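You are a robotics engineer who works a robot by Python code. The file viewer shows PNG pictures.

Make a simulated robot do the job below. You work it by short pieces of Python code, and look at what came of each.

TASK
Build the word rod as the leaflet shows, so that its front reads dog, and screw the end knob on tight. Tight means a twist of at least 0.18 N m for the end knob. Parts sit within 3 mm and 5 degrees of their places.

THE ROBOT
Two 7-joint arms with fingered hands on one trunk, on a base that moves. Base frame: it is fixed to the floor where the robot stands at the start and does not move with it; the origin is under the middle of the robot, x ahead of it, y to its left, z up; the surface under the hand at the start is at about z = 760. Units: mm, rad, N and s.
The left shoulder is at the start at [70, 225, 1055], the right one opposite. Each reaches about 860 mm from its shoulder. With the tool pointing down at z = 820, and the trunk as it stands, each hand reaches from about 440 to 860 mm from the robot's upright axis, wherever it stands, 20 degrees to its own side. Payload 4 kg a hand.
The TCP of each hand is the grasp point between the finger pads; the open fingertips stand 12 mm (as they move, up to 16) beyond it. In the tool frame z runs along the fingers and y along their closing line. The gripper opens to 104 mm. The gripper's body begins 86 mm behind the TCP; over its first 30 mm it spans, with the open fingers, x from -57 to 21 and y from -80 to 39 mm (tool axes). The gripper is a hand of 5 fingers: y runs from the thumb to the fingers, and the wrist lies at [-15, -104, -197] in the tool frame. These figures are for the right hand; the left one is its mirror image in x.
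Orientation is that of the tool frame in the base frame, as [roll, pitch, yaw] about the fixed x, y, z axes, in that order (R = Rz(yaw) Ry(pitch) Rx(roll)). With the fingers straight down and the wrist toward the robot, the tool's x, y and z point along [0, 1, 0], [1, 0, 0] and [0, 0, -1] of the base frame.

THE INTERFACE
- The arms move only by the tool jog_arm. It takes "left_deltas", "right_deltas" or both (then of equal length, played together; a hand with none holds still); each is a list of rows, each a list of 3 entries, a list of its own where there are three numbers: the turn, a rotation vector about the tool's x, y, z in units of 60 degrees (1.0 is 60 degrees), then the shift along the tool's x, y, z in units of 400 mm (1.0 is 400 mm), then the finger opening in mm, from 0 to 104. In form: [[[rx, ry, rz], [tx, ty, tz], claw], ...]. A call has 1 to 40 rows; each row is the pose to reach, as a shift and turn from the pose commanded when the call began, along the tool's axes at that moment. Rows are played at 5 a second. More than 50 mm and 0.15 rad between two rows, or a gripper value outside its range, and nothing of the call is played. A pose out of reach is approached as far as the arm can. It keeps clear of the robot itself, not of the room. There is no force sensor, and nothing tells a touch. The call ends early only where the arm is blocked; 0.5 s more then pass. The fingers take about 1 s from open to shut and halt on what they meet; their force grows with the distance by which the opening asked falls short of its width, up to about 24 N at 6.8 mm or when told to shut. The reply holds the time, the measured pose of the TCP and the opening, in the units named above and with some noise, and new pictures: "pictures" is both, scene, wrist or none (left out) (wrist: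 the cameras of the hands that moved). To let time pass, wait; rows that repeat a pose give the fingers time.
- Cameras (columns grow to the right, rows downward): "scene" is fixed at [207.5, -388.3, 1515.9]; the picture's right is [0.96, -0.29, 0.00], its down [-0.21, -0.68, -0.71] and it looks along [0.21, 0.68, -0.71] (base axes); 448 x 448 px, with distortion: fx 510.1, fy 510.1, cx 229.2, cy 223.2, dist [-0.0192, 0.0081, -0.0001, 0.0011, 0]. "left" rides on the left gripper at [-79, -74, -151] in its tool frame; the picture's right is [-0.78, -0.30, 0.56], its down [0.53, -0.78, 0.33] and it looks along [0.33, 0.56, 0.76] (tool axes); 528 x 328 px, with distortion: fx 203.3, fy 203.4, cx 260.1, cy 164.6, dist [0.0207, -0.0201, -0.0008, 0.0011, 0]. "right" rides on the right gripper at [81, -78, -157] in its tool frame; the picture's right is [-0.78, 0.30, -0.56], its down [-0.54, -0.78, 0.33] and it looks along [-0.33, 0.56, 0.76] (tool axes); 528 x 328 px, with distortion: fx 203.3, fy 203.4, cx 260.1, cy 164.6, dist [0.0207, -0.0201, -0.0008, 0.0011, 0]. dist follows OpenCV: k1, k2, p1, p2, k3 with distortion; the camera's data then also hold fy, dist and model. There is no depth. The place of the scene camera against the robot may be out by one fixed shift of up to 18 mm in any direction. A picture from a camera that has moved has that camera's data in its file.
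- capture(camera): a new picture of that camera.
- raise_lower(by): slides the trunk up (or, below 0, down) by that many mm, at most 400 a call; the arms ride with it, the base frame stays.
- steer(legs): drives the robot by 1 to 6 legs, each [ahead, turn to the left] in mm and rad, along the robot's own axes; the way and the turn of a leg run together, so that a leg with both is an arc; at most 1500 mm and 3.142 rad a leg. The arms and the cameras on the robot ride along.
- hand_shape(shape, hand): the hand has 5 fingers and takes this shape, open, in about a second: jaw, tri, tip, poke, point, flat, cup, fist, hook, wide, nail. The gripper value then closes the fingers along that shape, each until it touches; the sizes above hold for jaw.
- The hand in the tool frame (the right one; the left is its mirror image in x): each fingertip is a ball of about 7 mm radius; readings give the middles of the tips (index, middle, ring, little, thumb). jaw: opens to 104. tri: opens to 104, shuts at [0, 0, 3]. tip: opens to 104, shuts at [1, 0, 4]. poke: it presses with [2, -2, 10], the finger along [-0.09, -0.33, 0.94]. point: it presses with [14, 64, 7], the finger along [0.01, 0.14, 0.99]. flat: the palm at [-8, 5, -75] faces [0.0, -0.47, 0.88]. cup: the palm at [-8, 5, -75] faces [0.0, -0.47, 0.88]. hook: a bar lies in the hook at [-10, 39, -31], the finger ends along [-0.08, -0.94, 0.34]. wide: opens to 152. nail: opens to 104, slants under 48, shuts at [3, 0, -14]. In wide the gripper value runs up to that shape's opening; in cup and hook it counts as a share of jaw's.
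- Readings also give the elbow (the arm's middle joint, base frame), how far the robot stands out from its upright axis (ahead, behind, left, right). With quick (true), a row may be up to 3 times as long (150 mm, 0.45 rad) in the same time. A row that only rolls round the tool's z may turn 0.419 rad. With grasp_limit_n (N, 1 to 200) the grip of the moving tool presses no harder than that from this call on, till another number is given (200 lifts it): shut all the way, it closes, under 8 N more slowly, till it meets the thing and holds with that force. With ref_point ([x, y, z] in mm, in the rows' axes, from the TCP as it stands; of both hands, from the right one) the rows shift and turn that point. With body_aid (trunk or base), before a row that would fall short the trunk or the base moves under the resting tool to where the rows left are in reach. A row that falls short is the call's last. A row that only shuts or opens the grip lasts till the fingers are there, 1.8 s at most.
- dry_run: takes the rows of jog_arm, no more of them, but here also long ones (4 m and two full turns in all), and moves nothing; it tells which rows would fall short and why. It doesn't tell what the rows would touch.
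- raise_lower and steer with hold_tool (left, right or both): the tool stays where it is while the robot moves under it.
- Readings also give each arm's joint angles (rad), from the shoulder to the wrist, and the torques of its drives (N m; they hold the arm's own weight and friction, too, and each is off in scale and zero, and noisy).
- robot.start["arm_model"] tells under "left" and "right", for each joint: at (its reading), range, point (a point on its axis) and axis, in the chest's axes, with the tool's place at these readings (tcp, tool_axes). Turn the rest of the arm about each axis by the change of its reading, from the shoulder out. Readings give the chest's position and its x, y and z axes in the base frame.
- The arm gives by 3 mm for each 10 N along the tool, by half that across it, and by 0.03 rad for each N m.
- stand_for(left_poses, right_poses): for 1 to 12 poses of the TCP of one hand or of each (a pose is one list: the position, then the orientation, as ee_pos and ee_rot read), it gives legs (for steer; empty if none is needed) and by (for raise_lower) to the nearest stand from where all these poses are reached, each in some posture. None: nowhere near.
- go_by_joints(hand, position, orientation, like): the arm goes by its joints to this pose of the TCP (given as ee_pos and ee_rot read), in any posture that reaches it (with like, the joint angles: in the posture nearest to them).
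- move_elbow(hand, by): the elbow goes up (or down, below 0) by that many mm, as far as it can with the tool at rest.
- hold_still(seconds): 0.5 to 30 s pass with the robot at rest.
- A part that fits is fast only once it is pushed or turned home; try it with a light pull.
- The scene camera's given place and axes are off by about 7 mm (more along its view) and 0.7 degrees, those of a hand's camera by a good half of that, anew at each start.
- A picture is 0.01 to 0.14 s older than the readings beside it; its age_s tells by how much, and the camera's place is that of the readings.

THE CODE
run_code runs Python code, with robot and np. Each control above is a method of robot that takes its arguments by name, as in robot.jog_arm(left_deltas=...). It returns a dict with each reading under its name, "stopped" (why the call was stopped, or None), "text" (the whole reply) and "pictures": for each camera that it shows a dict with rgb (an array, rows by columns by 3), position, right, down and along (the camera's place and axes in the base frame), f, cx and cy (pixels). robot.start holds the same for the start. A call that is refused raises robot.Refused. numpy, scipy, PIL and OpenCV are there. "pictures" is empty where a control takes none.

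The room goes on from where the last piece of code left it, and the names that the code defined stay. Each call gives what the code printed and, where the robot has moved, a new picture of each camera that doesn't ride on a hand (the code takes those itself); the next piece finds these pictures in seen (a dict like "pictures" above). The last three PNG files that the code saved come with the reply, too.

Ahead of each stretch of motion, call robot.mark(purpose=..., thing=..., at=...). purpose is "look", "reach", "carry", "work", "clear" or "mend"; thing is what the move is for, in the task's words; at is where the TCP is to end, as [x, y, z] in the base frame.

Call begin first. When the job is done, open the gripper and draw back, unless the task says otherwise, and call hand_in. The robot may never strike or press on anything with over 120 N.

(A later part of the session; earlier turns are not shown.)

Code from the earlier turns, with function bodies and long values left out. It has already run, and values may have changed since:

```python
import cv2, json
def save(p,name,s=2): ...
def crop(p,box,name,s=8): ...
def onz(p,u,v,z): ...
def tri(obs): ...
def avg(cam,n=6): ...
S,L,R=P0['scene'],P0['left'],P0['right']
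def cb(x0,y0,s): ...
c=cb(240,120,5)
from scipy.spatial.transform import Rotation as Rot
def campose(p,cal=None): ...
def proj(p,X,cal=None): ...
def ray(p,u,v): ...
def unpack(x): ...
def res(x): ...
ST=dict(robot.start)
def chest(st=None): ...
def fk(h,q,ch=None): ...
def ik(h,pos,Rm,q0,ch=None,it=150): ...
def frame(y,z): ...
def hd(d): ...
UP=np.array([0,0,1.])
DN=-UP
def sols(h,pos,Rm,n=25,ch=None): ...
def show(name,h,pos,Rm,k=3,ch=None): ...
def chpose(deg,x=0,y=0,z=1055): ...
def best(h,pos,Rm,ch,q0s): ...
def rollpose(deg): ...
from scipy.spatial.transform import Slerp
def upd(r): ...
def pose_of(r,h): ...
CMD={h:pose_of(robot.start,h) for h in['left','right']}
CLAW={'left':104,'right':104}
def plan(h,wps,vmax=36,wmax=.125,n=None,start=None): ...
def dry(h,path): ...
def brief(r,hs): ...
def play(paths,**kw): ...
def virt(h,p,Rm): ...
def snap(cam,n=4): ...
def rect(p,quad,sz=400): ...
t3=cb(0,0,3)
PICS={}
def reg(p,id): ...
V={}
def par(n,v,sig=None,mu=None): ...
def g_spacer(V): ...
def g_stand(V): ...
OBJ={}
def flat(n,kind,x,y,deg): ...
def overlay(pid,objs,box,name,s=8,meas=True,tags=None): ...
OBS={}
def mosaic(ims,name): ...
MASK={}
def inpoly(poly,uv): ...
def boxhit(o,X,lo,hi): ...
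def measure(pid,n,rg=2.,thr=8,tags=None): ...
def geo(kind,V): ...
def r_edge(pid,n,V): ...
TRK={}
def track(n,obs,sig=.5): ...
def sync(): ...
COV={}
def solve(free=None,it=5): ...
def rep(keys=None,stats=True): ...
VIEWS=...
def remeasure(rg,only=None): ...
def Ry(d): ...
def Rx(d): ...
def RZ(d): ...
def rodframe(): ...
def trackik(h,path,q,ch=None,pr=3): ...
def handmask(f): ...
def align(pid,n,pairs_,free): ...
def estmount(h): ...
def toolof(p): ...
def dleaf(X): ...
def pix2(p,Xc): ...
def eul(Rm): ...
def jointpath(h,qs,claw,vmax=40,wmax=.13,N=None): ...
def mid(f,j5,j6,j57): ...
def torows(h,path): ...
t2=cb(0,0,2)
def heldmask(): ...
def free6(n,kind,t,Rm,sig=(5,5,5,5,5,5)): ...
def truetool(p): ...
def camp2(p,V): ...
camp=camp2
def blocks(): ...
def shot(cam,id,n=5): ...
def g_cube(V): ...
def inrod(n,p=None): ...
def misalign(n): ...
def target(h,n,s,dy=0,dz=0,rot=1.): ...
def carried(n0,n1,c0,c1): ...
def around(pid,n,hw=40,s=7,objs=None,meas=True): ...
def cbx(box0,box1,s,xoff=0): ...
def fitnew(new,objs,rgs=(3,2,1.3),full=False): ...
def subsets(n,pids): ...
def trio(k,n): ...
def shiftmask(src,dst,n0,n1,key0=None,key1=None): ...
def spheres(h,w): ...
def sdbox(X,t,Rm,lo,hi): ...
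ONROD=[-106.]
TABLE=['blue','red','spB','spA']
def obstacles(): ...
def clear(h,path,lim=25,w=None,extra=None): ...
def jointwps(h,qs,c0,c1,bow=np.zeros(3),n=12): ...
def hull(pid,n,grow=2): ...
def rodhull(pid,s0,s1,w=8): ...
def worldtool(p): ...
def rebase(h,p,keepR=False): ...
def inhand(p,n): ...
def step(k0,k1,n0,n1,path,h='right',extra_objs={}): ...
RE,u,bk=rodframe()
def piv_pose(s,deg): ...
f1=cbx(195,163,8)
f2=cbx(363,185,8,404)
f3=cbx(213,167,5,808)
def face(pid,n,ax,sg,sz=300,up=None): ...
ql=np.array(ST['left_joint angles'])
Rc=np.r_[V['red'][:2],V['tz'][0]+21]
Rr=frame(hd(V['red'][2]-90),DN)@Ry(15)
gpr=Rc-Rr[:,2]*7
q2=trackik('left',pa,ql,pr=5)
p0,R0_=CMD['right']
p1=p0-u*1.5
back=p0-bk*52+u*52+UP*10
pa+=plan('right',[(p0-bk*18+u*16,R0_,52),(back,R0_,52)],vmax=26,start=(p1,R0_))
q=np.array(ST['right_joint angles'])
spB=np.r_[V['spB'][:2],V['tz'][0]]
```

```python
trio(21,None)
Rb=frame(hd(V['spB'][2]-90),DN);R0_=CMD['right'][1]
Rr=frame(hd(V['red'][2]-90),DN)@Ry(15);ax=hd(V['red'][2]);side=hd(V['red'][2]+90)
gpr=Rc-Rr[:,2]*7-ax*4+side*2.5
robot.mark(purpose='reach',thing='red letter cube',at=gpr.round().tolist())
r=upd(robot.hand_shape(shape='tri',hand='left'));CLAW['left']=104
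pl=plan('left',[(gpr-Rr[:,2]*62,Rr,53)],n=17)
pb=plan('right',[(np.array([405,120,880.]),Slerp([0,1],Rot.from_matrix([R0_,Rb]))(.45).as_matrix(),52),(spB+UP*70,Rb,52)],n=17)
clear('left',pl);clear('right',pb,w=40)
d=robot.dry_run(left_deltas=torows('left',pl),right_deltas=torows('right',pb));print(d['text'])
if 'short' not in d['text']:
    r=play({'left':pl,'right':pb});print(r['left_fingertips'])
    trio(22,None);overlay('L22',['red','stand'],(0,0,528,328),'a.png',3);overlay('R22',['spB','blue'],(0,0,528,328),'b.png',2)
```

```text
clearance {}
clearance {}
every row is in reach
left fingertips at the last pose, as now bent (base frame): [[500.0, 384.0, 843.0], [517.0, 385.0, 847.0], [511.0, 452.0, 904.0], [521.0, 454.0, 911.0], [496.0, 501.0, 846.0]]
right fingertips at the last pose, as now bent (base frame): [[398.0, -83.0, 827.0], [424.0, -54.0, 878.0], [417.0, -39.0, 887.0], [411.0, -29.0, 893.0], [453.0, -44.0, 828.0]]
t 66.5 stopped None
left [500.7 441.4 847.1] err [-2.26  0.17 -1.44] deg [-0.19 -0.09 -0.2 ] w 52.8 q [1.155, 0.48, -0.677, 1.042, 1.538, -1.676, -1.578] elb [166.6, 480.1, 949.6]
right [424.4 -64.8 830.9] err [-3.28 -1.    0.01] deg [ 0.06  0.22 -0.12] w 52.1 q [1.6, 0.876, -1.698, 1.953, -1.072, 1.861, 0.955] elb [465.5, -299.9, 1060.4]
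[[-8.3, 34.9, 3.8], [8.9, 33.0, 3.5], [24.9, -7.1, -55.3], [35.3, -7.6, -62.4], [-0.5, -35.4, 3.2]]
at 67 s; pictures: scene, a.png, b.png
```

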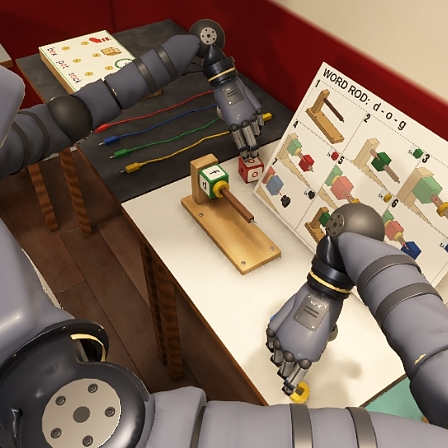

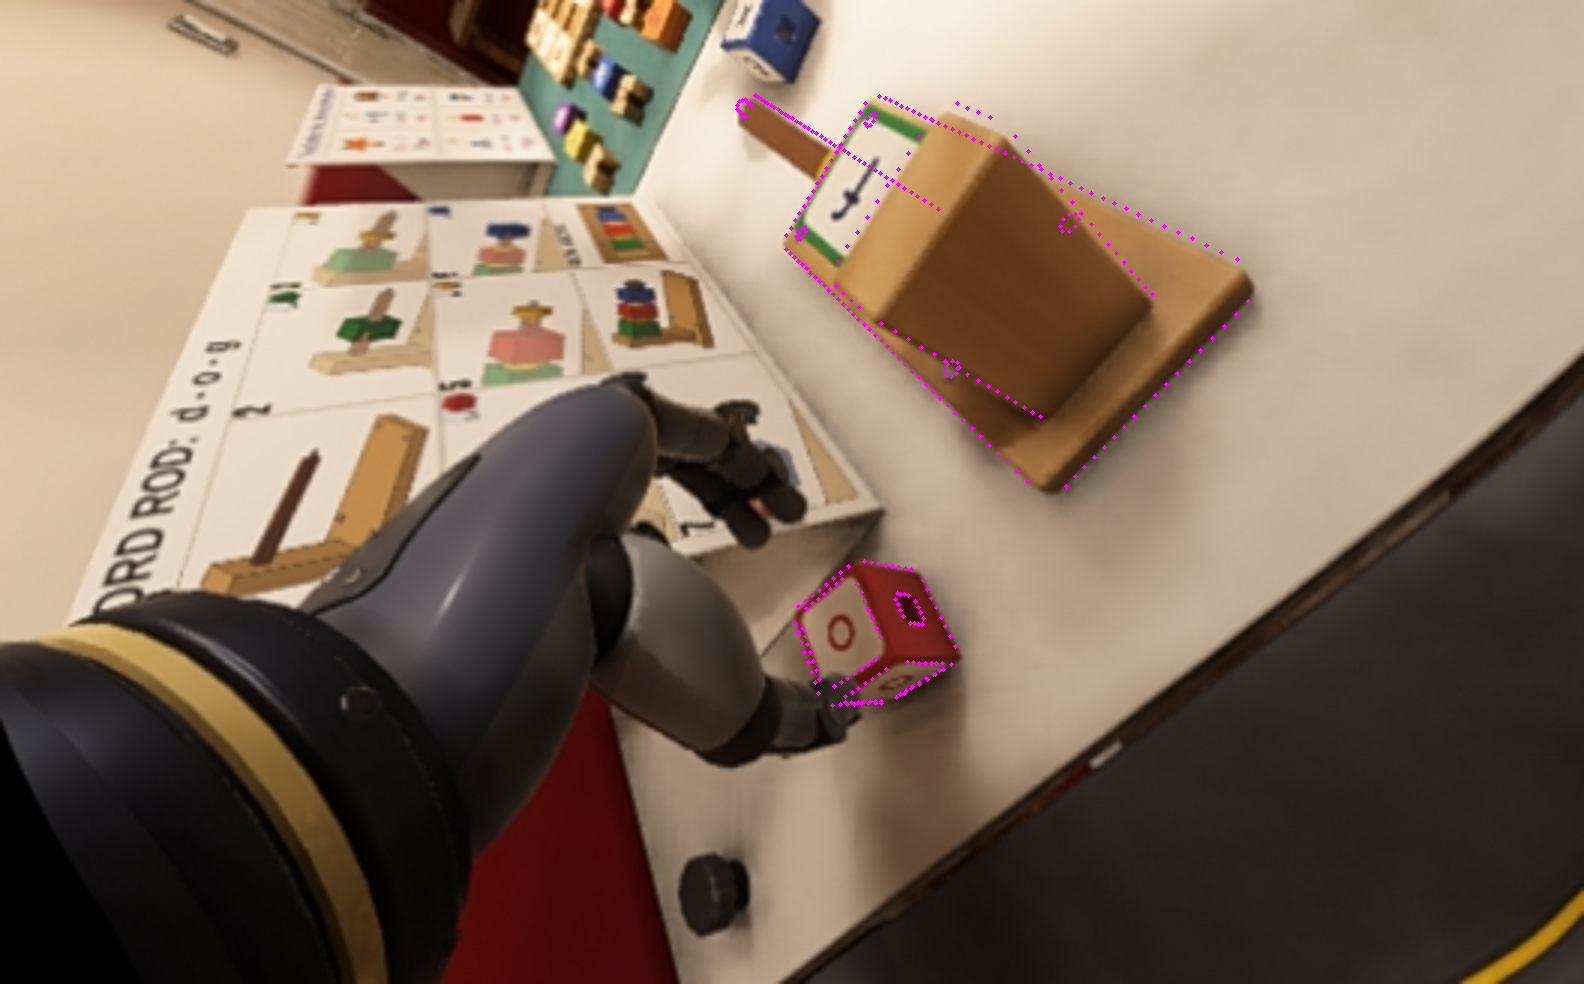

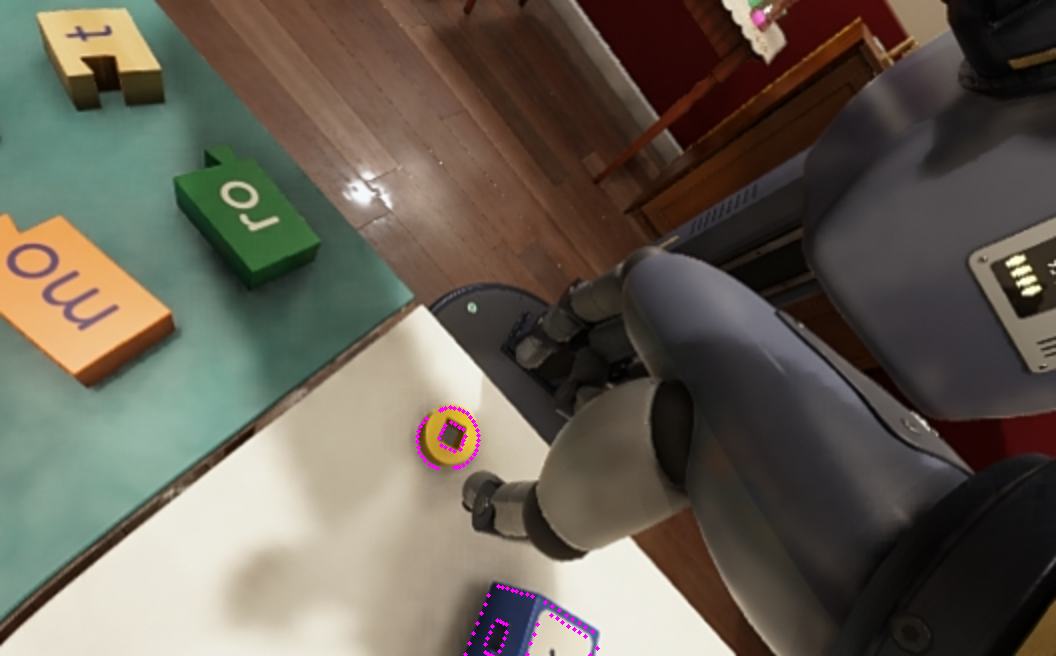

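```python
L22=PICS['L22']
MASK['L22']=[[t3(*q) for q in[(0,620),(300,600),(600,365),(770,395),(815,500),(770,555),(700,570),(770,665),(850,675),(870,720),(840,755),(730,775),(600,700),(450,984),(0,984)]]]
MASK['L22','stand']=[[t3(*q) for q in[(790,225),(870,95),(940,125),(840,270)]]]
VIEWS['L22']=['red','stand','blue'];VIEWS['R22']=['spB','blue'];MASK['R22']=[[t2(*q) for q in[(455,490),(475,465),(540,470),(560,400),(1056,400),(1056,656),(700,600),(570,570),(470,535)]]]
for n,q in {'leaf BL':(884,511),'leaf TR':(247,209),'red1x':(459,402),'n2':(252,411),'n5':(456,387)}.items(): TRK[n][0].append(('L22',*t3(*q)))
for rg in(4,3,2): remeasure(rg,['L22','R22']);solve(['pp_L22','pp_R22','cal_left','post','red','pt_leaf BL'],3)
remeasure(1.5);solve(it=3);remeasure(1.2);solve(it=2)
rep(['cal_left','cal_right','cal_scene','red','stand','post','rod','tz','pp_L22','pp_R22','odo1','pt_leaf BL','pt_leaf TL','spB'],False)
overlay('L22',['red','stand','blue'],(220,0,440,250),'a.png',5)
crop(L22,(205,265,275,328),'b.png',14)
print(onz(L22,*t3(715,895),775),tri([(L22,*t3(716,895)),(L,*c(131,210))]))
print('table back edge',onz(L22,*t3(612,705),760.5),onz(L22,*t3(680,980),760.5),' leaflet side',onz(L22,*t3(765,655),760.5),onz(L22,*t3(884,511),760.5))
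```

```text
cal_left [  1.35   1.94  -2.09  -2.62   3.46 -15.22] +- [0.74 0.69 0.76 0.48 0.38 0.57]
cal_right [-6.99 -3.31  1.78  2.92 -1.84 12.02] +- [0.53 0.53 0.62 0.24 0.25 0.39]
cal_scene [-11.28  12.97  -3.91  -1.31   0.48  24.79] +- [0.68 0.97 0.78 0.95 0.71 1.14]
red [524.92 441.36   5.54] +- [0.48 0.62 0.2 ]
stand [449.61 228.76 848.41 -73.98] +- [0.39 0.43 0.32 0.05]
post [23.1  24.59 27.71  0.53] +- [0.46 0.1  0.14 0.4 ]
rod [  6.18   1.66 149.8    2.72  11.67] +- [0.03 0.11 0.48 0.04 0.11]
tz [761.01] +- [0.35]
pp_L22 [-0.56 -2.64 -1.4  -1.41  0.62  1.7 ] +- [0.79 0.94 0.6  0.45 0.52 0.44]
pp_R22 [-1.    0.58 -2.02  0.36  0.2  -0.48] +- [1.34 1.35 1.1  0.47 0.56 0.36]
odo1 [ 0.44 -0.06  1.02] +- [0.42 0.52 0.76]
pt_leaf BL [509.75 385.45 764.84] +- [0.79 0.88 0.96]
pt_leaf TL [ 652.38  424.14 1025.43] +- [1.74 1.43 1.4 ]
spB [427.32 -64.15 -55.54] +- [0.4  0.41 0.86]
[672.65 514.55 775.  ] (array([680.27, 515.24, 769.64]), [np.float64(0.7196668585680993), np.float64(0.7196668585679518)])
table back edge [782.08 384.9  760.5 ] [737.46 548.53 760.5 ]  leaflet side [613.85 414.15 760.5 ] [511.89 383.86 760.5 ]
at 67 s; pictures: a.png, b.png
```

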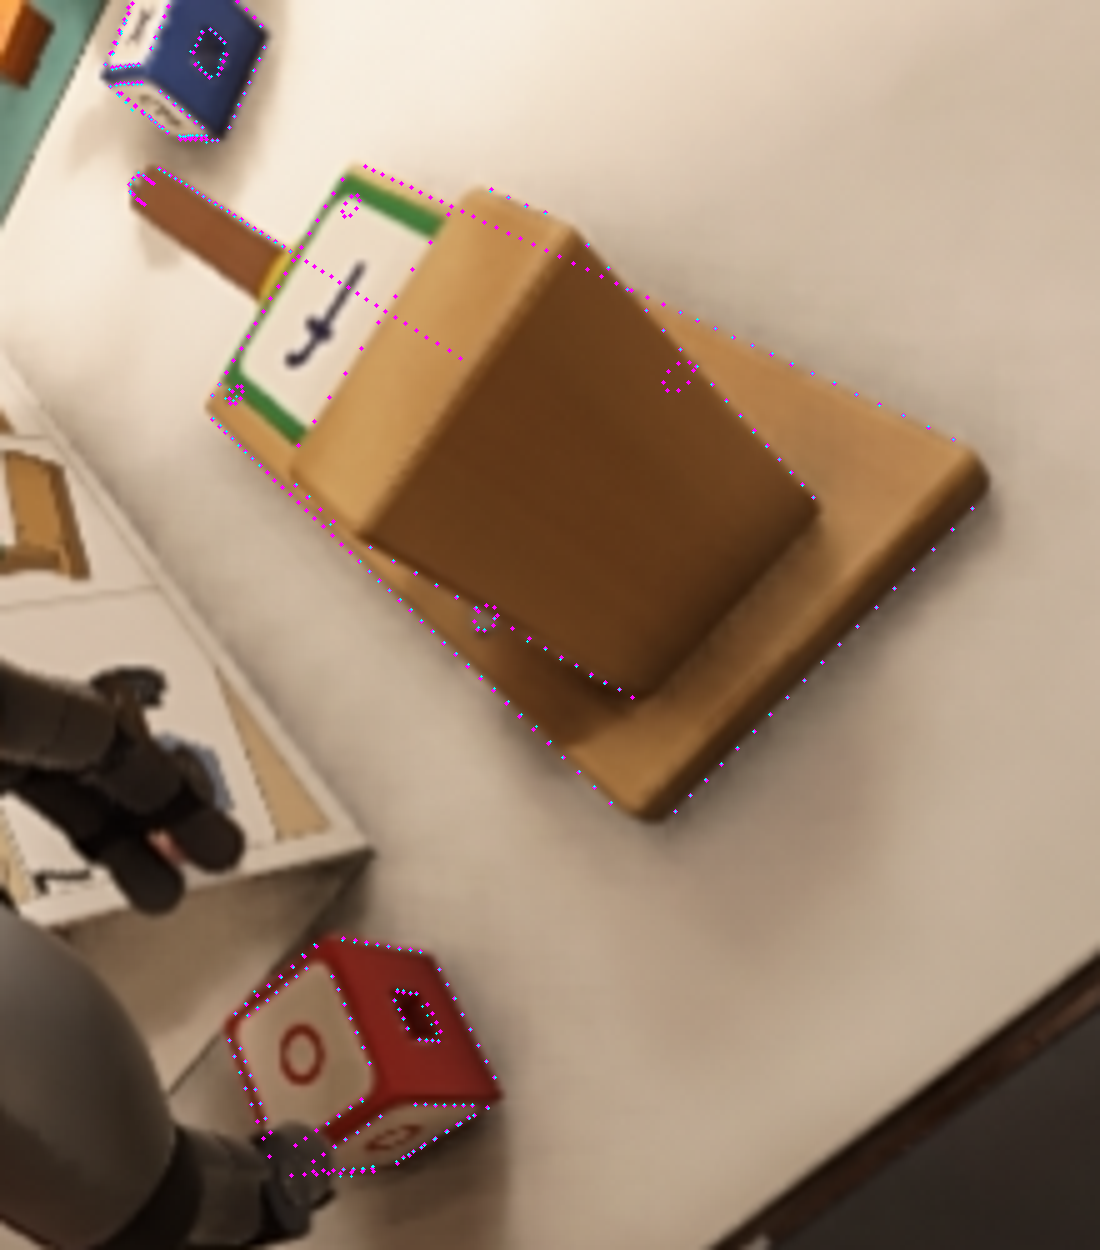

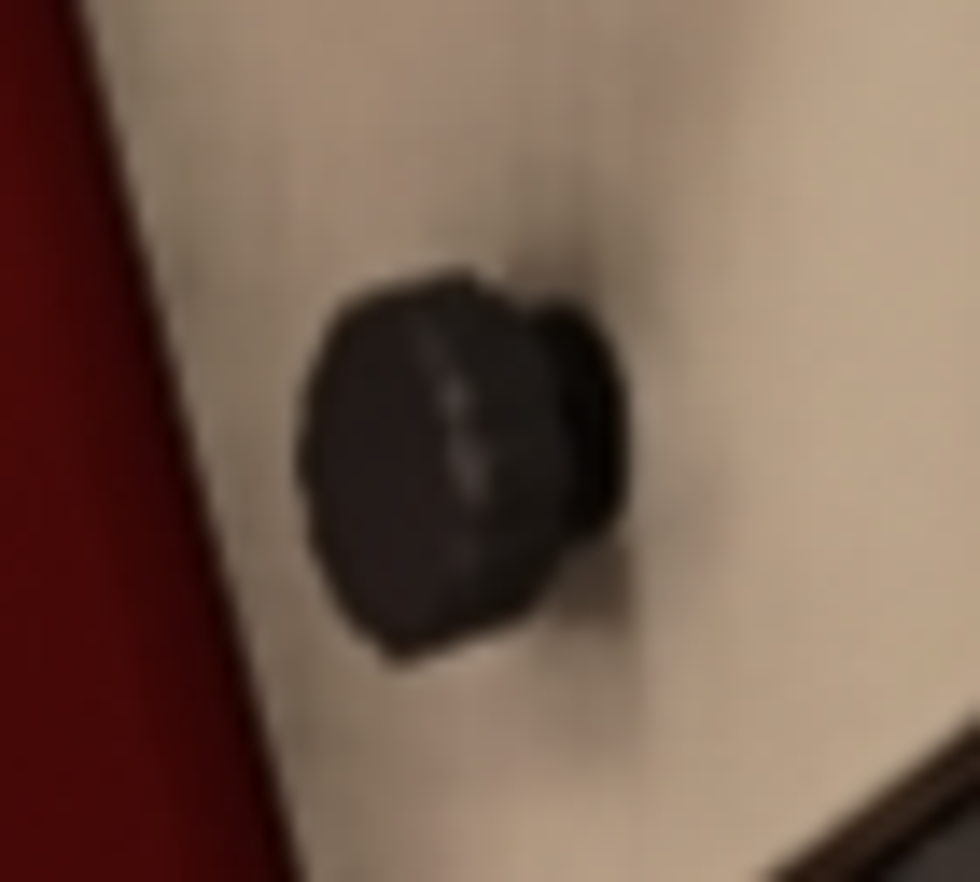

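```python
rebase('left',L22);rebase('right',PICS['R22'])
Rc=np.r_[V['red'][:2],V['tz'][0]+21];Rr=frame(hd(V['red'][2]-90),DN)@Ry(15);ax=hd(V['red'][2]);side=hd(V['red'][2]+90)
gpr=Rc-Rr[:,2]*7-ax*4+side*1.5
def tipsoverlay(pid,h,box,s=8):
    p=PICS[pid];t,Rm=worldtool(p);im=overlay(pid,[],box,None,s);o,M=camp(p,V)
    for X in np.array(ST[h+'_fingertips'])@Rm.T+t:
        q=pj(p,X,V)[0];cv2.circle(im,(int((q[0]-box[0]+.5)*s),int((q[1]-box[1]+.5)*s)),int(s*7*203/((X-o)@M[:,2])),(255,0,255),1)
    return im
r=play({'left':plan('left',[(gpr-Rr[:,2]*24,Rr,53)],vmax=16)})
L23=shot('left','L23');MASK['L23']=MASK['L22'];MASK['L23','stand']=[hull('L23','gseat',4)];VIEWS['L23']=['red','stand']
fitnew(['L23'],[],(3,2,1.3));t,Rm=worldtool(L23);print('cube in tool',Rm.T@(Rc-t),t-CMD['left'][0])
mosaic([tipsoverlay('L23','left',(220,120,340,260),6),tipsoverlay('R22','right',(220,130,320,280),6)],'a.png')
S23=shot('scene','S23');crop(S23,(220,120,290,200),'b.png',12)
```

```text
rebase [-2.02 -1.18  1.25] [-0.09 -0.13 -0.24]
rebase [-2.25 -1.23 -0.4 ] [-0.05  0.36 -0.03]
t 67.8 stopped None
left [512.5 444.5 810.1] err [-0.31  2.81 -1.86] deg [-0.15  0.03  0.32] w 52.8 q [1.134, 0.442, -0.691, 0.942, 1.506, -1.625, -1.656] elb [171.7, 467.8, 940.0]
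{'L23/red': (101, 0.09), 'L23/stand': (123, 0.13)}
cube in tool [ 2.99  2.96 33.65] [0.25 1.54 1.77]
at 68 s; pictures: scene, a.png, b.png
```

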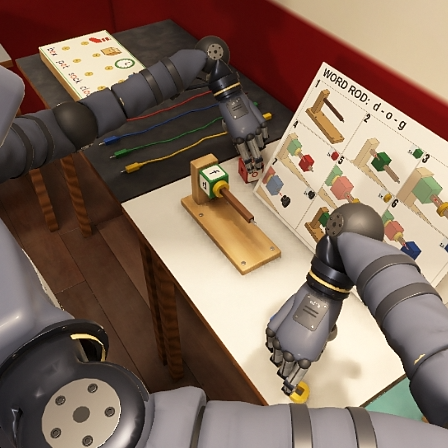

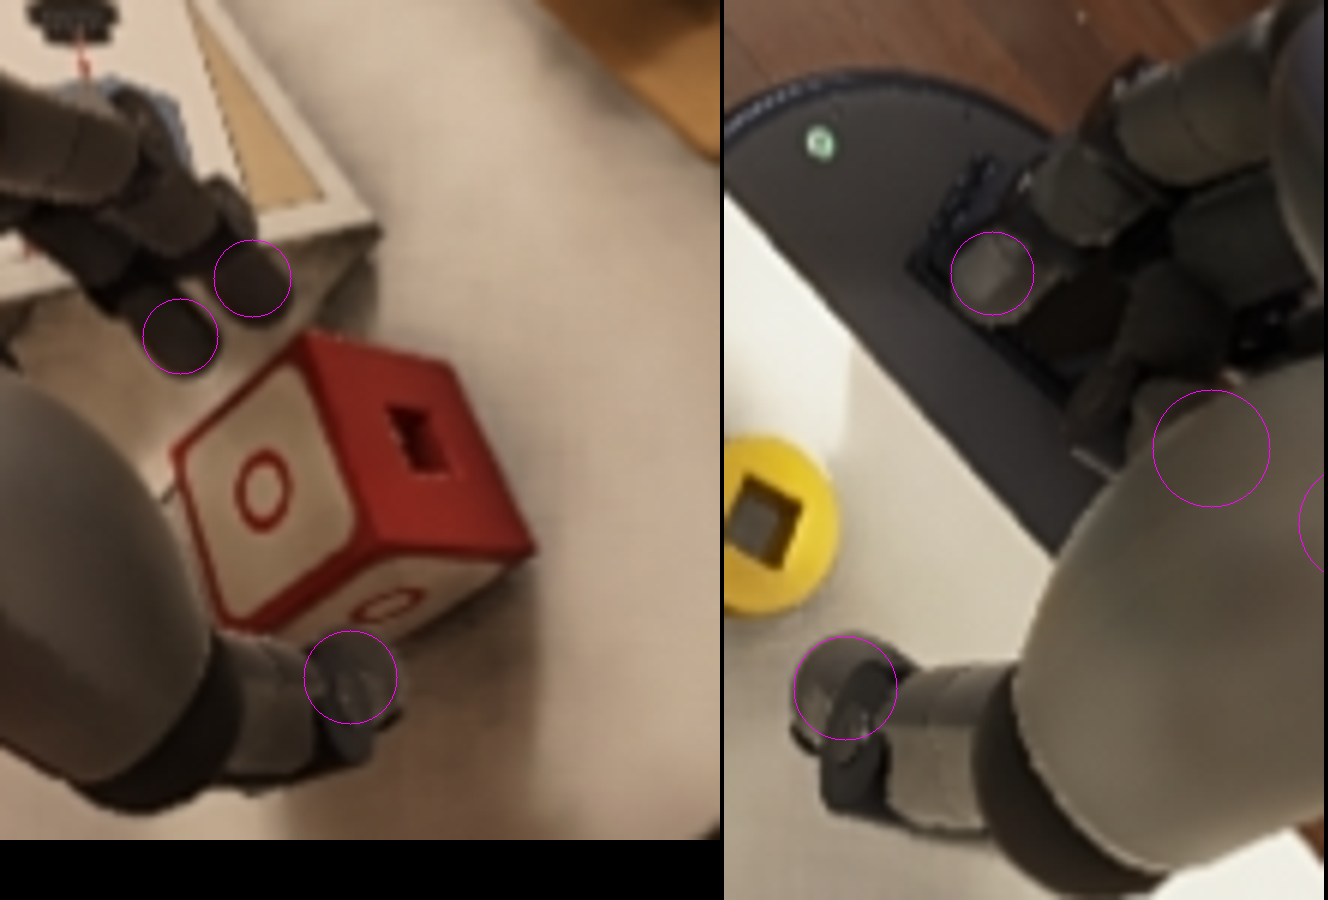

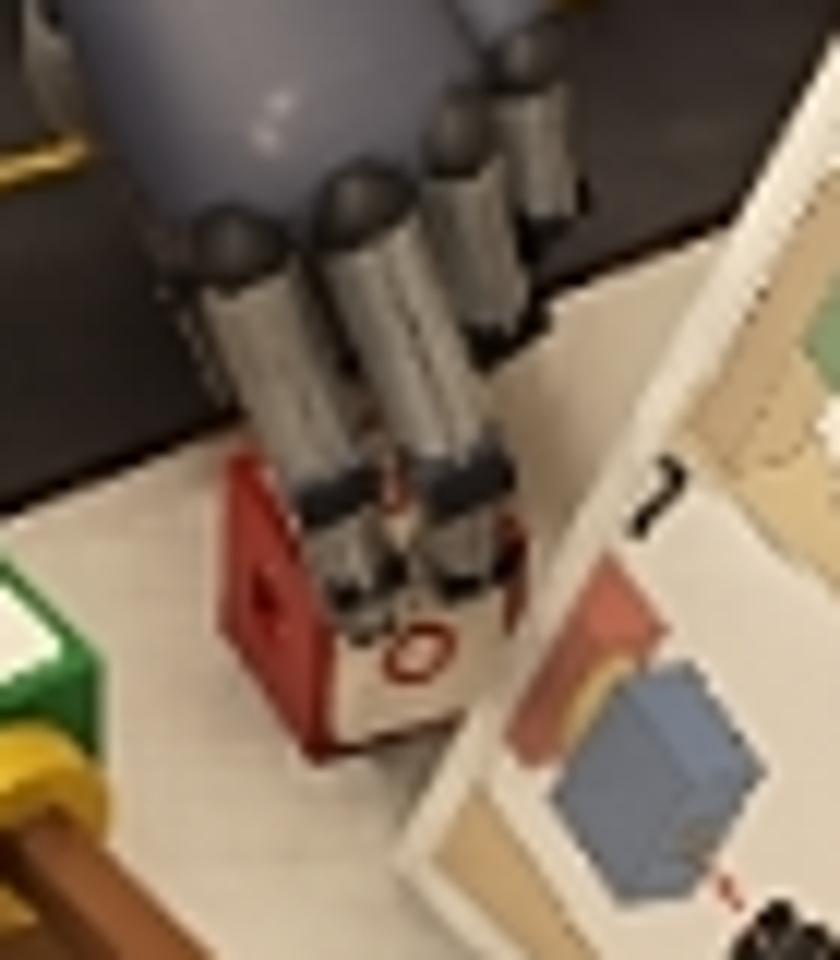

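```python
p0=CMD['left'][0];g=p0+Rr[:,2]*26.5+Rr[:,1]*1.0
r=play({'left':plan('left',[(g,Rr,53)],vmax=14)+[(g,Rr,0)]},grasp_limit_n=200);print(r['left_fingertips'])
L24=shot('left','L24')
RE,u,bk=rodframe()
Ri=frame(-bk,DN)@Ry(15);thr=np.array([3.,0,7.])
pt=RE+50*u-Ri@thr
wps=[(g+UP*35-ax*8+side*3,Rr,0),(np.array([492,415,915.]),Slerp([0,1],Rot.from_matrix([Rr,Ri]))(.25).as_matrix(),0),(np.array([475,260,925.]),Slerp([0,1],Rot.from_matrix([Rr,Ri]))(.8).as_matrix(),0),(pt+u*8+UP*45,Ri,0),(pt,Ri,0)]
pl=plan('left',wps,vmax=34);print(len(pl));clear('left',pl,w=38,extra=[[3,0,7,33]]);dry('left',pl);trackik('left',pl,np.array(ST['left_joint angles']),pr=4)
crop(L24,(200,120,340,270),'a.png',6)
```

```text
t 69.7 stopped None
left [519.4 444.  785. ] err [-0.33  2.64 -1.36] deg [-0.15  0.03  0.32] w 38.0 q [1.115, 0.414, -0.698, 0.881, 1.487, -1.588, -1.71] elb [175.6, 462.4, 932.1]
[[-9.2, 25.0, 2.8], [8.3, 24.8, 3.1], [24.6, -7.1, -57.2], [36.0, -8.3, -63.6], [0.3, -25.6, 3.4]]
17
clearance {'table': (-5.2, 'row', 0, 'sph', 23), 'leaflet': (8.8, 'row', 0, 'sph', 3), 'rod': (4.0, 'row', 16, 'sph', 23)}
every row is in reach
left fingertips at the last pose, as now bent (base frame): [[438.0, 188.0, 848.0], [442.0, 172.0, 852.0], [473.0, 181.0, 915.0], [477.0, 172.0, 924.0], [489.0, 194.0, 850.0]]
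0 [ 1.12  0.42 -0.7   0.91  1.49 -1.6  -1.69] 0.000 [175. 464. 936.] [471. 543. 988.]
4 [ 1.32  0.4  -0.69  0.92  1.6  -1.92 -1.75] 0.000 [198. 466. 994.] [ 480.  529. 1107.]
8 [ 1.46  0.33 -1.06  0.93  1.92 -1.98 -2.  ] 0.000 [ 221.  448. 1031.] [ 520.  441. 1118.]
12 [ 1.56  0.13 -1.33  0.97  2.11 -1.98 -2.19] 0.000 [ 261.  393. 1057.] [ 549.  293. 1113.]
16 [ 1.47  0.07 -1.39  0.99  2.04 -1.94 -2.32] 0.000 [ 269.  374. 1026.] [ 552.  249. 1049.]
at 70 s; pictures: scene, a.png
```

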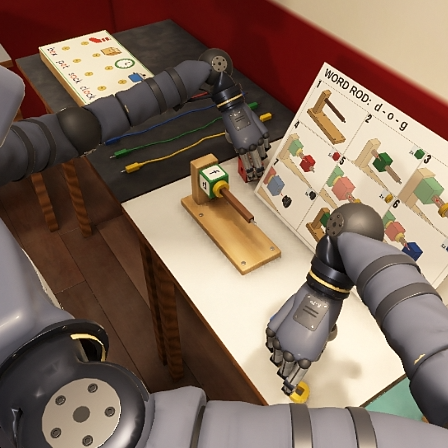

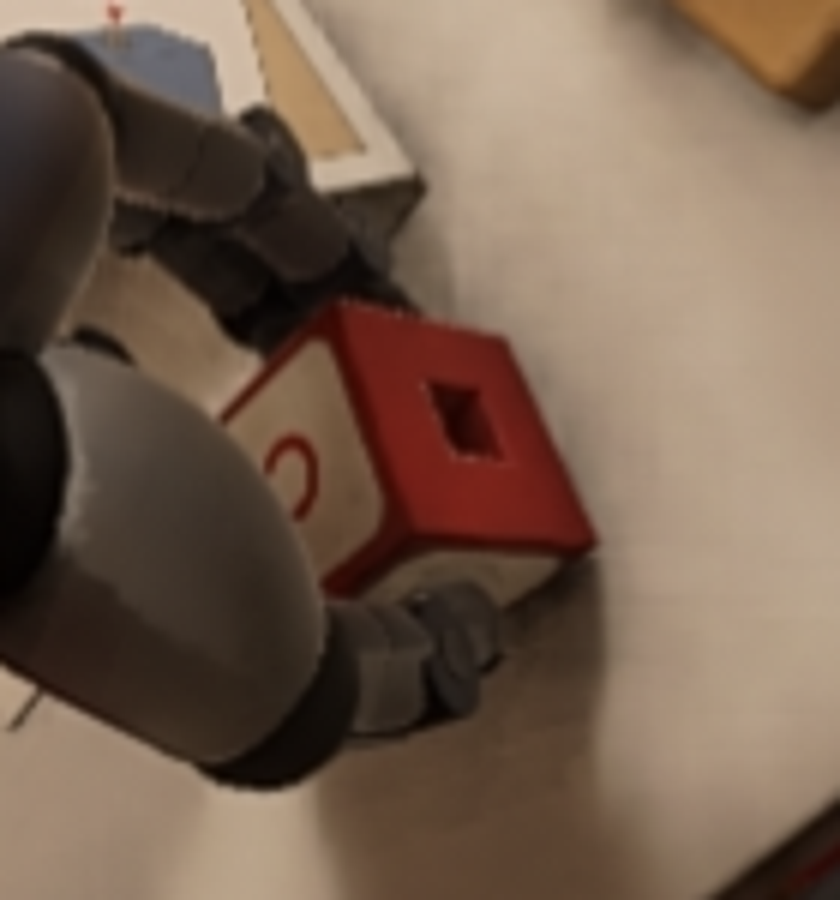

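```python
robot.mark(purpose='carry',thing='red letter cube',at=(RE-75*u).round().tolist())
Rro=Rr.T@RZ(V['red'][2])
r=play({'left':pl});print(r['left_fingertips'])
L25=shot('left','L25');S25=shot('scene','S25');t,Rm=worldtool(L25);free6('r25','cube',t+Rm@thr,Rm@Rro)
mosaic([around('S25','r25',35,8),around('L25','r25',50,6)],'a.png');overlay('L25',['stand','gseat'],(0,0,528,328),'b.png',2);
```

```text
t 73.6 stopped None
left [463.5 186.8 854.4] err [1.38 1.57 0.01] deg [0.2  0.09 0.46] w 33.7 q [1.524, 0.07, -1.506, 0.972, 2.133, -1.892, -2.356] elb [271.0, 375.3, 1039.5]
[[-7.8, 25.2, 4.3], [8.6, 25.0, 4.1], [25.4, -3.8, -65.2], [37.0, -6.3, -70.0], [0.3, -25.6, 3.4]]
S25 (np.int64(233), np.int64(200), np.int64(303), np.int64(270)) 8
L25 (np.int64(214), np.int64(150), np.int64(314), np.int64(250)) 6
at 74 s; pictures: scene, a.png, b.png
```

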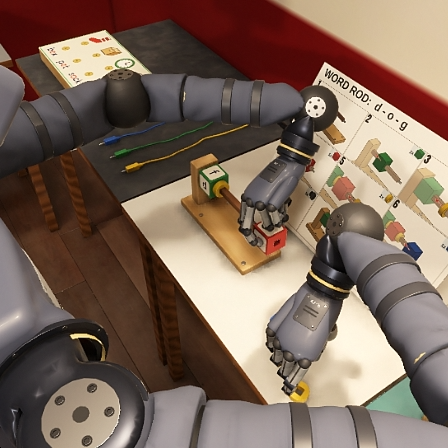

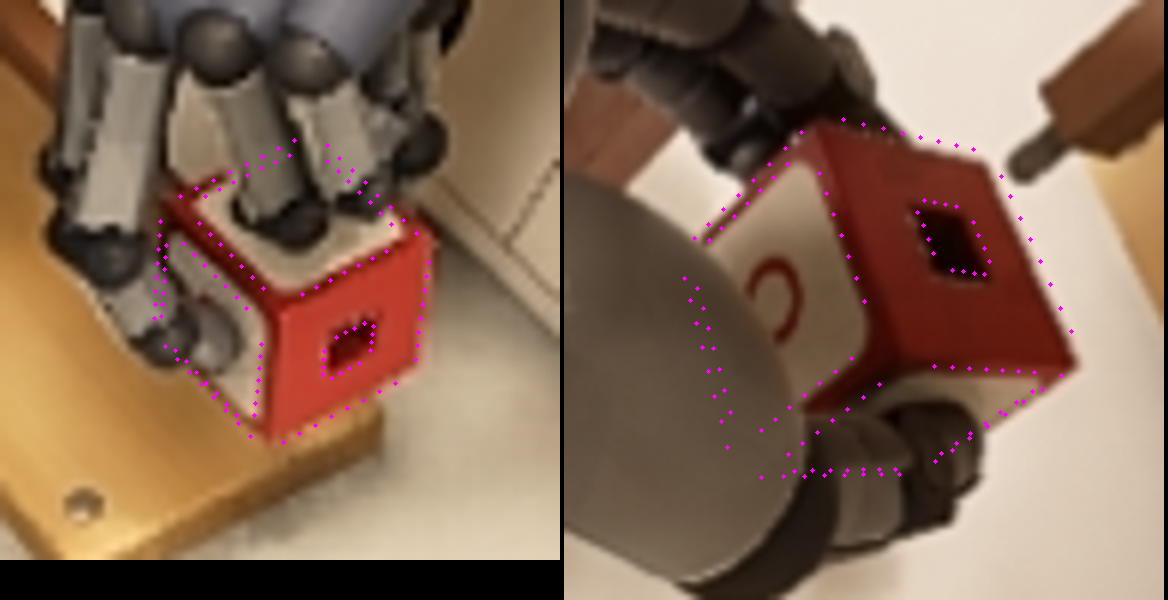

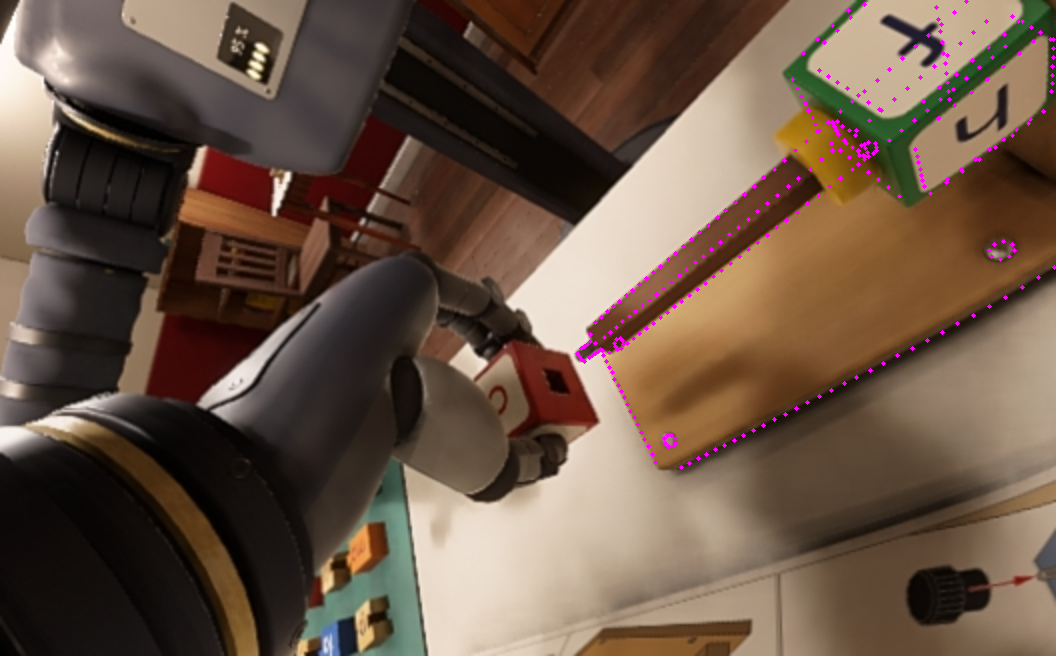

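```python
f1=cbx(233,200,8);f2=cbx(214,150,6,564)
MASK['S25']=[[f1(*q) for q in[(30,0),(480,0),(450,180),(385,225),(330,255),(250,245),(225,180),(170,180),(170,270),(240,300),(250,380),(150,380),(30,240)]]]
MASK['L25']=[[f2(*q) for q in[(-700,1500),(-700,200),(400,-150),(700,-60),(880,30),(900,140),(820,115),(740,185),(640,170),(700,225),(790,340),(815,405),(900,400),(970,395),(990,470),(950,540),(830,570),(780,620),(500,1100)]]]
ts,Rs=OBJ['stand'][1](V,None);free6('sseat','spacer',ts-u*100.9,Rs@misalign('s19')[2],(1,1,1,1,.15,.15))
MASK['L25','stand']=[hull('L25','gseat'),hull('L25','sseat'),hull('L25','r25',0)];MASK['L25','gseat']=[hull('L25','sseat',0)];MASK['L25','sseat']=[rodhull('L25',-106,-60),hull('L25','gseat',-1)]
VIEWS.update({'S25':['r25'],'L25':['r25','stand','gseat','sseat']})
fitnew(['S25','L25'],['r25','sseat'],(3,2,1.3),True);print(misalign('r25')[:2],COV['r25']);subsets('r25',['S25','L25']);print(misalign('sseat')[:2],misalign('gseat')[:2])
mosaic([around('S25','r25',35,8),around('L25','r25',50,6,['r25','stand'])],'a.png');overlay('L25',['gseat','sseat'],(370,0,528,130),'b.png',6);
```

```text
{'S25/r25': (74, 0.09), 'L25/r25': (71, 0.13), 'L25/stand': (123, 0.12), 'L25/gseat': (59, 0.13), 'L25/sseat': (4, 0.33)}
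(array([48.86,  3.78,  1.47]), array([ 0.17, -0.52,  1.03])) [0.26 0.21 0.21 0.37 0.4  0.31]
without S25 (array([48.26,  4.56,  2.5 ]), array([ 0.21, -1.02,  1.95]))
without L25 (array([47.87,  4.51,  0.2 ]), array([ 0.26, -0.3 ,  1.02]))
(array([-101.13,   -0.48,   -0.35]), array([-0.  ,  0.24,  0.42])) (array([-127.47,    0.37,   -0.32]), array([ 0.07,  0.12, -0.02]))
S25 (np.int64(234), np.int64(200), np.int64(304), np.int64(270)) 8
L25 (np.int64(214), np.int64(151), np.int64(314), np.int64(251)) 6
at 74 s; pictures: a.png, b.png
```

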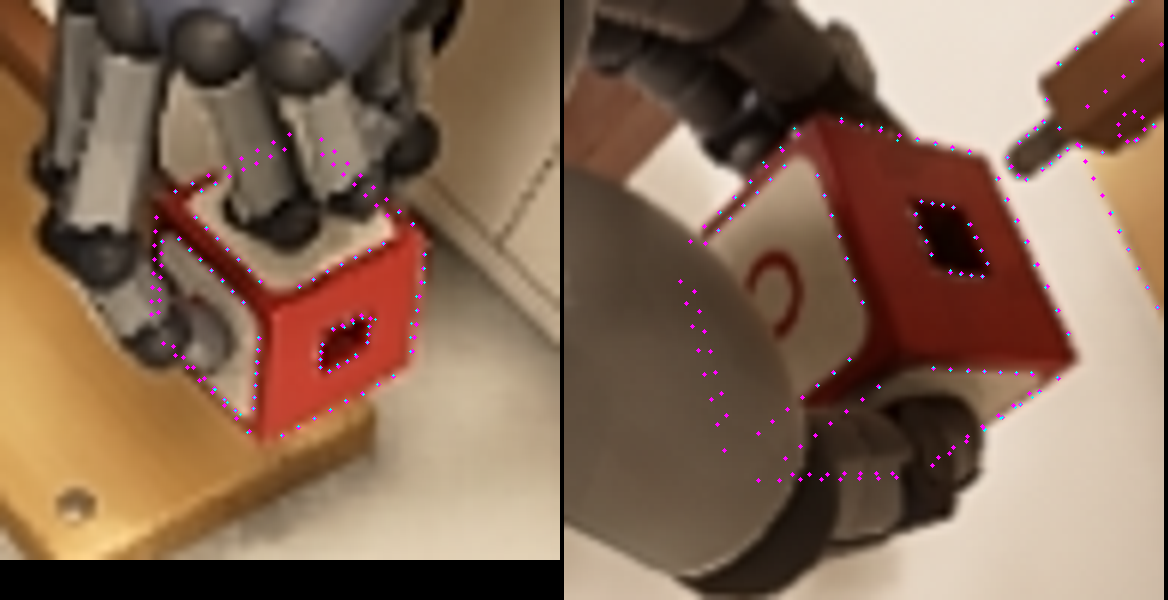

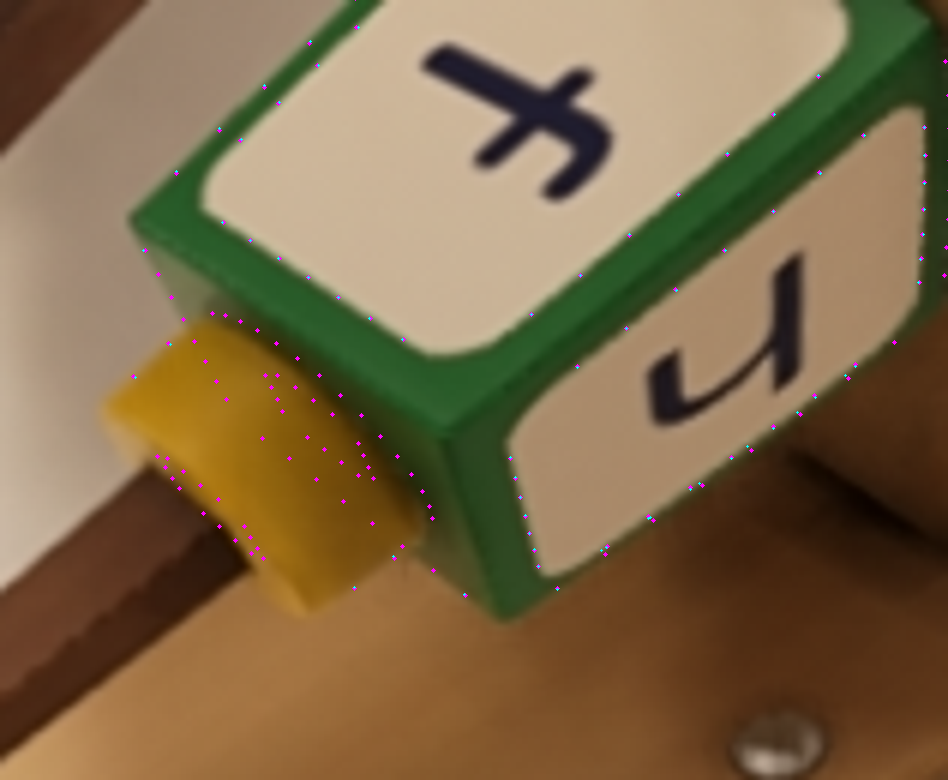

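```python
def step(k0,k1,n0,n1,path,h='right',cams='SLR',**kw):
    c_prev=CMD[h];r=play({h:path},**kw);carried(n0,n1,c_prev,CMD[h])
    for c_ in cams: shot({'S':'scene','L':'left','R':'right'}[c_],f'{c_}{k1}')
    own='R' if h=='right' else 'L'
    for c_ in cams:
        a_,b_=f'{c_}{k0}',f'{c_}{k1}'
        if a_ not in VIEWS: continue
        if a_ in MASK:
            if c_==own: MASK[b_]=MASK[a_]
            else: shiftmask(a_,b_,n0,n1)
        VIEWS[b_]=[n1 if x==n0 else x for x in VIEWS[a_]]
        parts=[x for x in VIEWS[b_] if x!='stand' and x not in TABLE]
        def okh(x): return np.min(hull(b_,x,1))>-400
        if 'stand' in VIEWS[b_]: MASK[b_,'stand']=[hull(b_,x,1) for x in parts+[y for y in SEATED if y not in parts] if okh(x)]
        for x in parts:
            if x!=n1: MASK[b_,x]=[rodhull(b_,inrod(x)[0][0]+(21 if OBJ[x][0]=='cube' else 5),5),hull(b_,n1,1)]+[hull(b_,y,0) for y in SEATED if y!=x and inrod(y)[0][0]>inrod(x)[0][0] and okh(y)]
        MASK[b_,n1]=[rodhull(b_,-45,-2,7)] if (camp(PICS[b_],V)[0]-OBJ[n1][1](V,None)[0])@u<0 else []
    return r
SEATED=['gseat','sseat'];VIEWS['L25']=['r25','stand','gseat'];OBS.pop(('L25','sseat'))
pA,RA=target('left','r25',38);pB,_=target('left','r25',25.5)
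r=step(25,26,'r25','r26',plan('left',[(pA,RA,0),(pB,RA,0)],vmax=8),'left','SL')
fitnew(['S26','L26'],['r26'],(2.5,2,1.3));print(misalign('r26')[:2]);subsets('r26',['S26','L26'])
mosaic([around('S26','r26',35,8),around('L26','r26',50,6,['r26','stand'])],'a.png')
```

```text
t 75.1 stopped None
left [454.  210.  851.1] err [ 1.89  3.31 -1.87] deg [0.02 0.09 0.39] w 33.2 q [1.515, 0.131, -1.501, 1.028, 2.119, -1.911, -2.372] elb [262.3, 391.1, 1039.2]
{'S26/r26': (73, 0.16), 'L26/r26': (61, 0.21), 'L26/stand': (104, 0.19), 'L26/gseat': (51, 0.14)}
(array([24.51, -0.16, -0.74]), array([ 0.83,  1.11, -0.8 ]))
without S26 (array([24.64,  0.2 , -0.42]), array([0.75, 0.55, 0.2 ]))
without L26 (array([23.51,  0.31, -1.97]), array([ 0.72,  0.86, -0.46]))
S26 (np.int64(224), np.int64(193), np.int64(294), np.int64(263)) 8
L26 (np.int64(214), np.int64(151), np.int64(314), np.int64(251)) 6
at 75 s; pictures: scene, a.png
```

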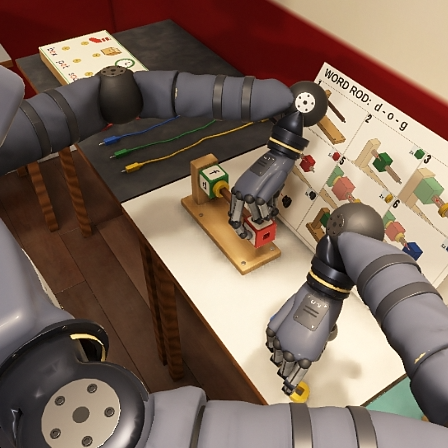

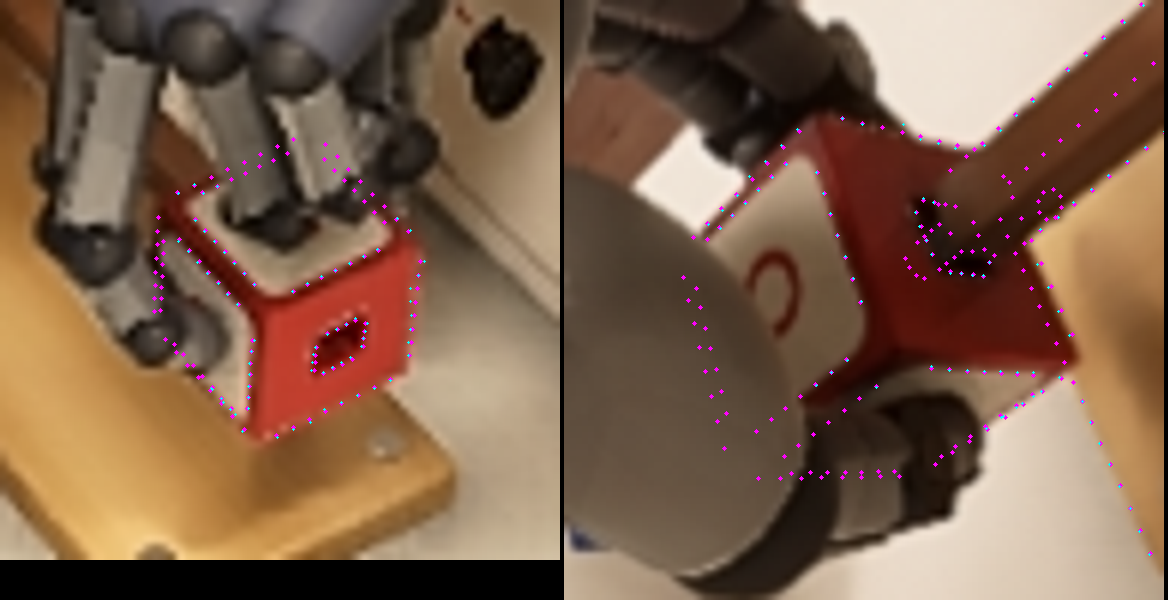

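```python
pA,RA=target('left','r26',23.5,dz=-.1,rot=.6);pB,_=target('left','r26',10,dz=-.1,rot=.6)
r=step(26,27,'r26','r27',[(pA+(pB-pA)*f,RA,0) for f in(0,.12,.3,.55,.8,1)],'left','SL');print(r['left_fingertips'],r['left_joint torques'])
fitnew(['S27','L27'],['r27'],(2.5,2,1.3));print(misalign('r27')[:2])
mosaic([around('S27','r27',35,8),around('L27','r27',50,6,['r27','stand'])],'a.png')
```

```text
t 76.5 stopped None
left [450.8 222.8 851.8] err [ 2.52  2.08 -1.81] deg [0.01 0.03 0.37] w 33.2 q [1.51, 0.161, -1.489, 1.033, 2.121, -1.925, -2.386] elb [254.9, 400.0, 1037.0]
[[-9.0, 24.6, 4.0], [8.7, 25.0, 4.1], [25.4, -3.8, -65.2], [37.0, -6.3, -70.0], [0.3, -25.6, 3.4]] [19.38, 0.26, 6.18, -0.31, 0.36, -0.31, -0.04]
{'S27/r27': (76, 0.13), 'L27/r27': (50, 0.11), 'L27/stand': (117, 0.14), 'L27/gseat': (92, 0.19)}
(array([11.65,  0.8 ,  0.49]), array([0.64, 0.11, 0.43]))
S27 (np.int64(220), np.int64(188), np.int64(290), np.int64(258)) 8
L27 (np.int64(214), np.int64(151), np.int64(314), np.int64(251)) 6
at 77 s; pictures: scene, a.png
```

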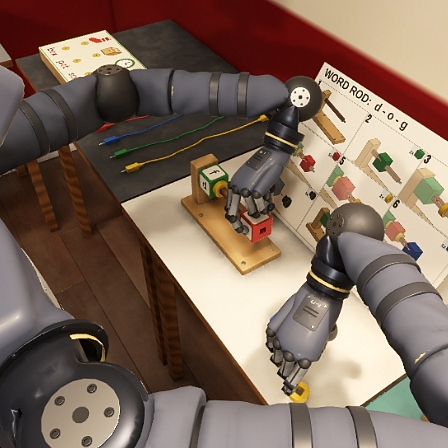

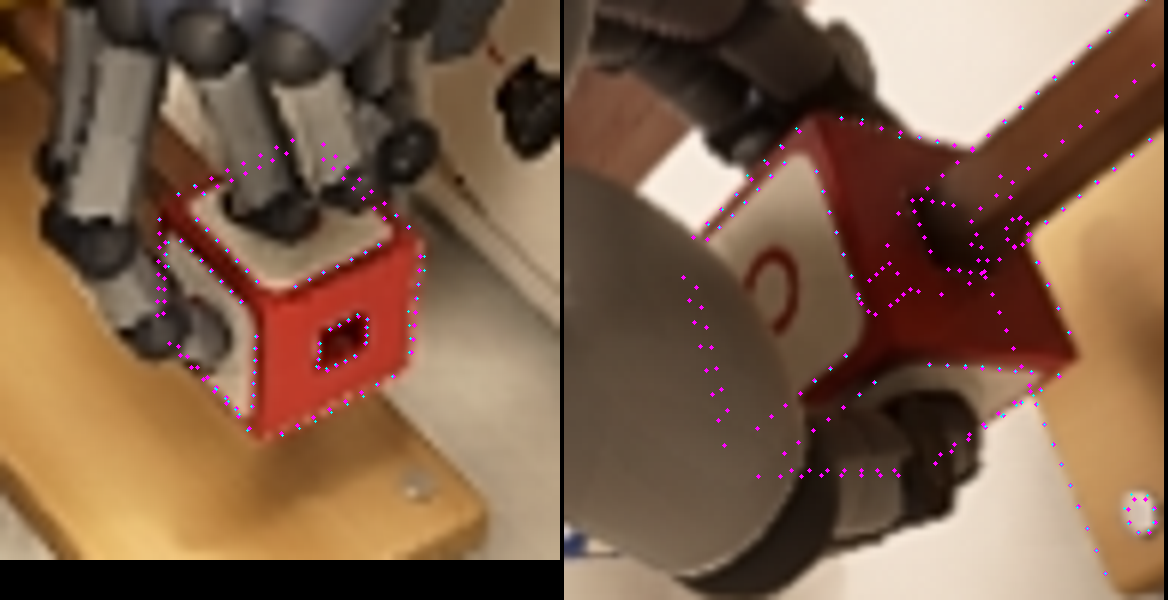

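```python
pA,RA=target('left','r27',-2,rot=.5);pB,_=target('left','r27',-66,rot=.5);pC,_=target('left','r27',-76.5,rot=.5)
path=plan('left',[(pA,RA,0),(pB,RA,0)],vmax=15)[:-1]+[(pB+(pC-pB)*f,RA,0) for f in(.2,.7,1)]
clear('left',path,w=38,lim=15);d=dry('left',path)
r=step(27,28,'r27','r28',path,'left','SL');print(r['left_fingertips'],r['left_joint torques'])
MASK['L28','r28']=[hull('L28','sseat',1),hull('L28','gseat',0)]
fitnew(['S28','L28'],['r28'],(2.5,2,1.3));print(misalign('r28')[:2])
mosaic([around('S28','r28',35,8),around('L28','r28',50,6,['r28','gseat'])],'a.png');save(PICS['L28'],'b.png',2)
```

```text
clearance {'rod': (7.1, 'row', 4, 'sph', 14), 'parts': (1.8, 'row', 9, 'sph', 15)}
every row is in reach
left fingertips at the last pose, as now bent (base frame): [[398.0, 308.0, 846.0], [403.0, 292.0, 851.0], [431.0, 302.0, 922.0], [436.0, 292.0, 929.0], [449.0, 313.0, 849.0]]
t 78.8 stopped None
left [425.1 305.1 851.8] err [ 1.86 -0.16 -1.34] deg [0.02 0.22 0.34] w 32.2 q [1.553, 0.346, -1.583, 1.101, 2.161, -1.955, -2.519] elb [222.8, 450.5, 1051.0]
[[-8.0, 25.4, 3.4], [9.0, 25.1, 3.4], [25.4, -3.8, -65.2], [37.0, -6.3, -70.0], [0.3, -25.6, 3.4]] [18.39, 3.16, 5.39, -0.51, 0.06, -1.6, 0.16]
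{'S28/r28': (73, 0.11), 'L28/r28': (41, 0.13), 'L28/stand': (92, 0.19), 'L28/gseat': (56, 0.08)}
(array([-74.13,  -0.17,  -0.21]), array([-0.12,  0.5 , -0.54]))
S28 (np.int64(193), np.int64(161), np.int64(263), np.int64(231)) 8
L28 (np.int64(214), np.int64(151), np.int64(314), np.int64(251)) 6
at 79 s; pictures: scene, a.png, b.png
```

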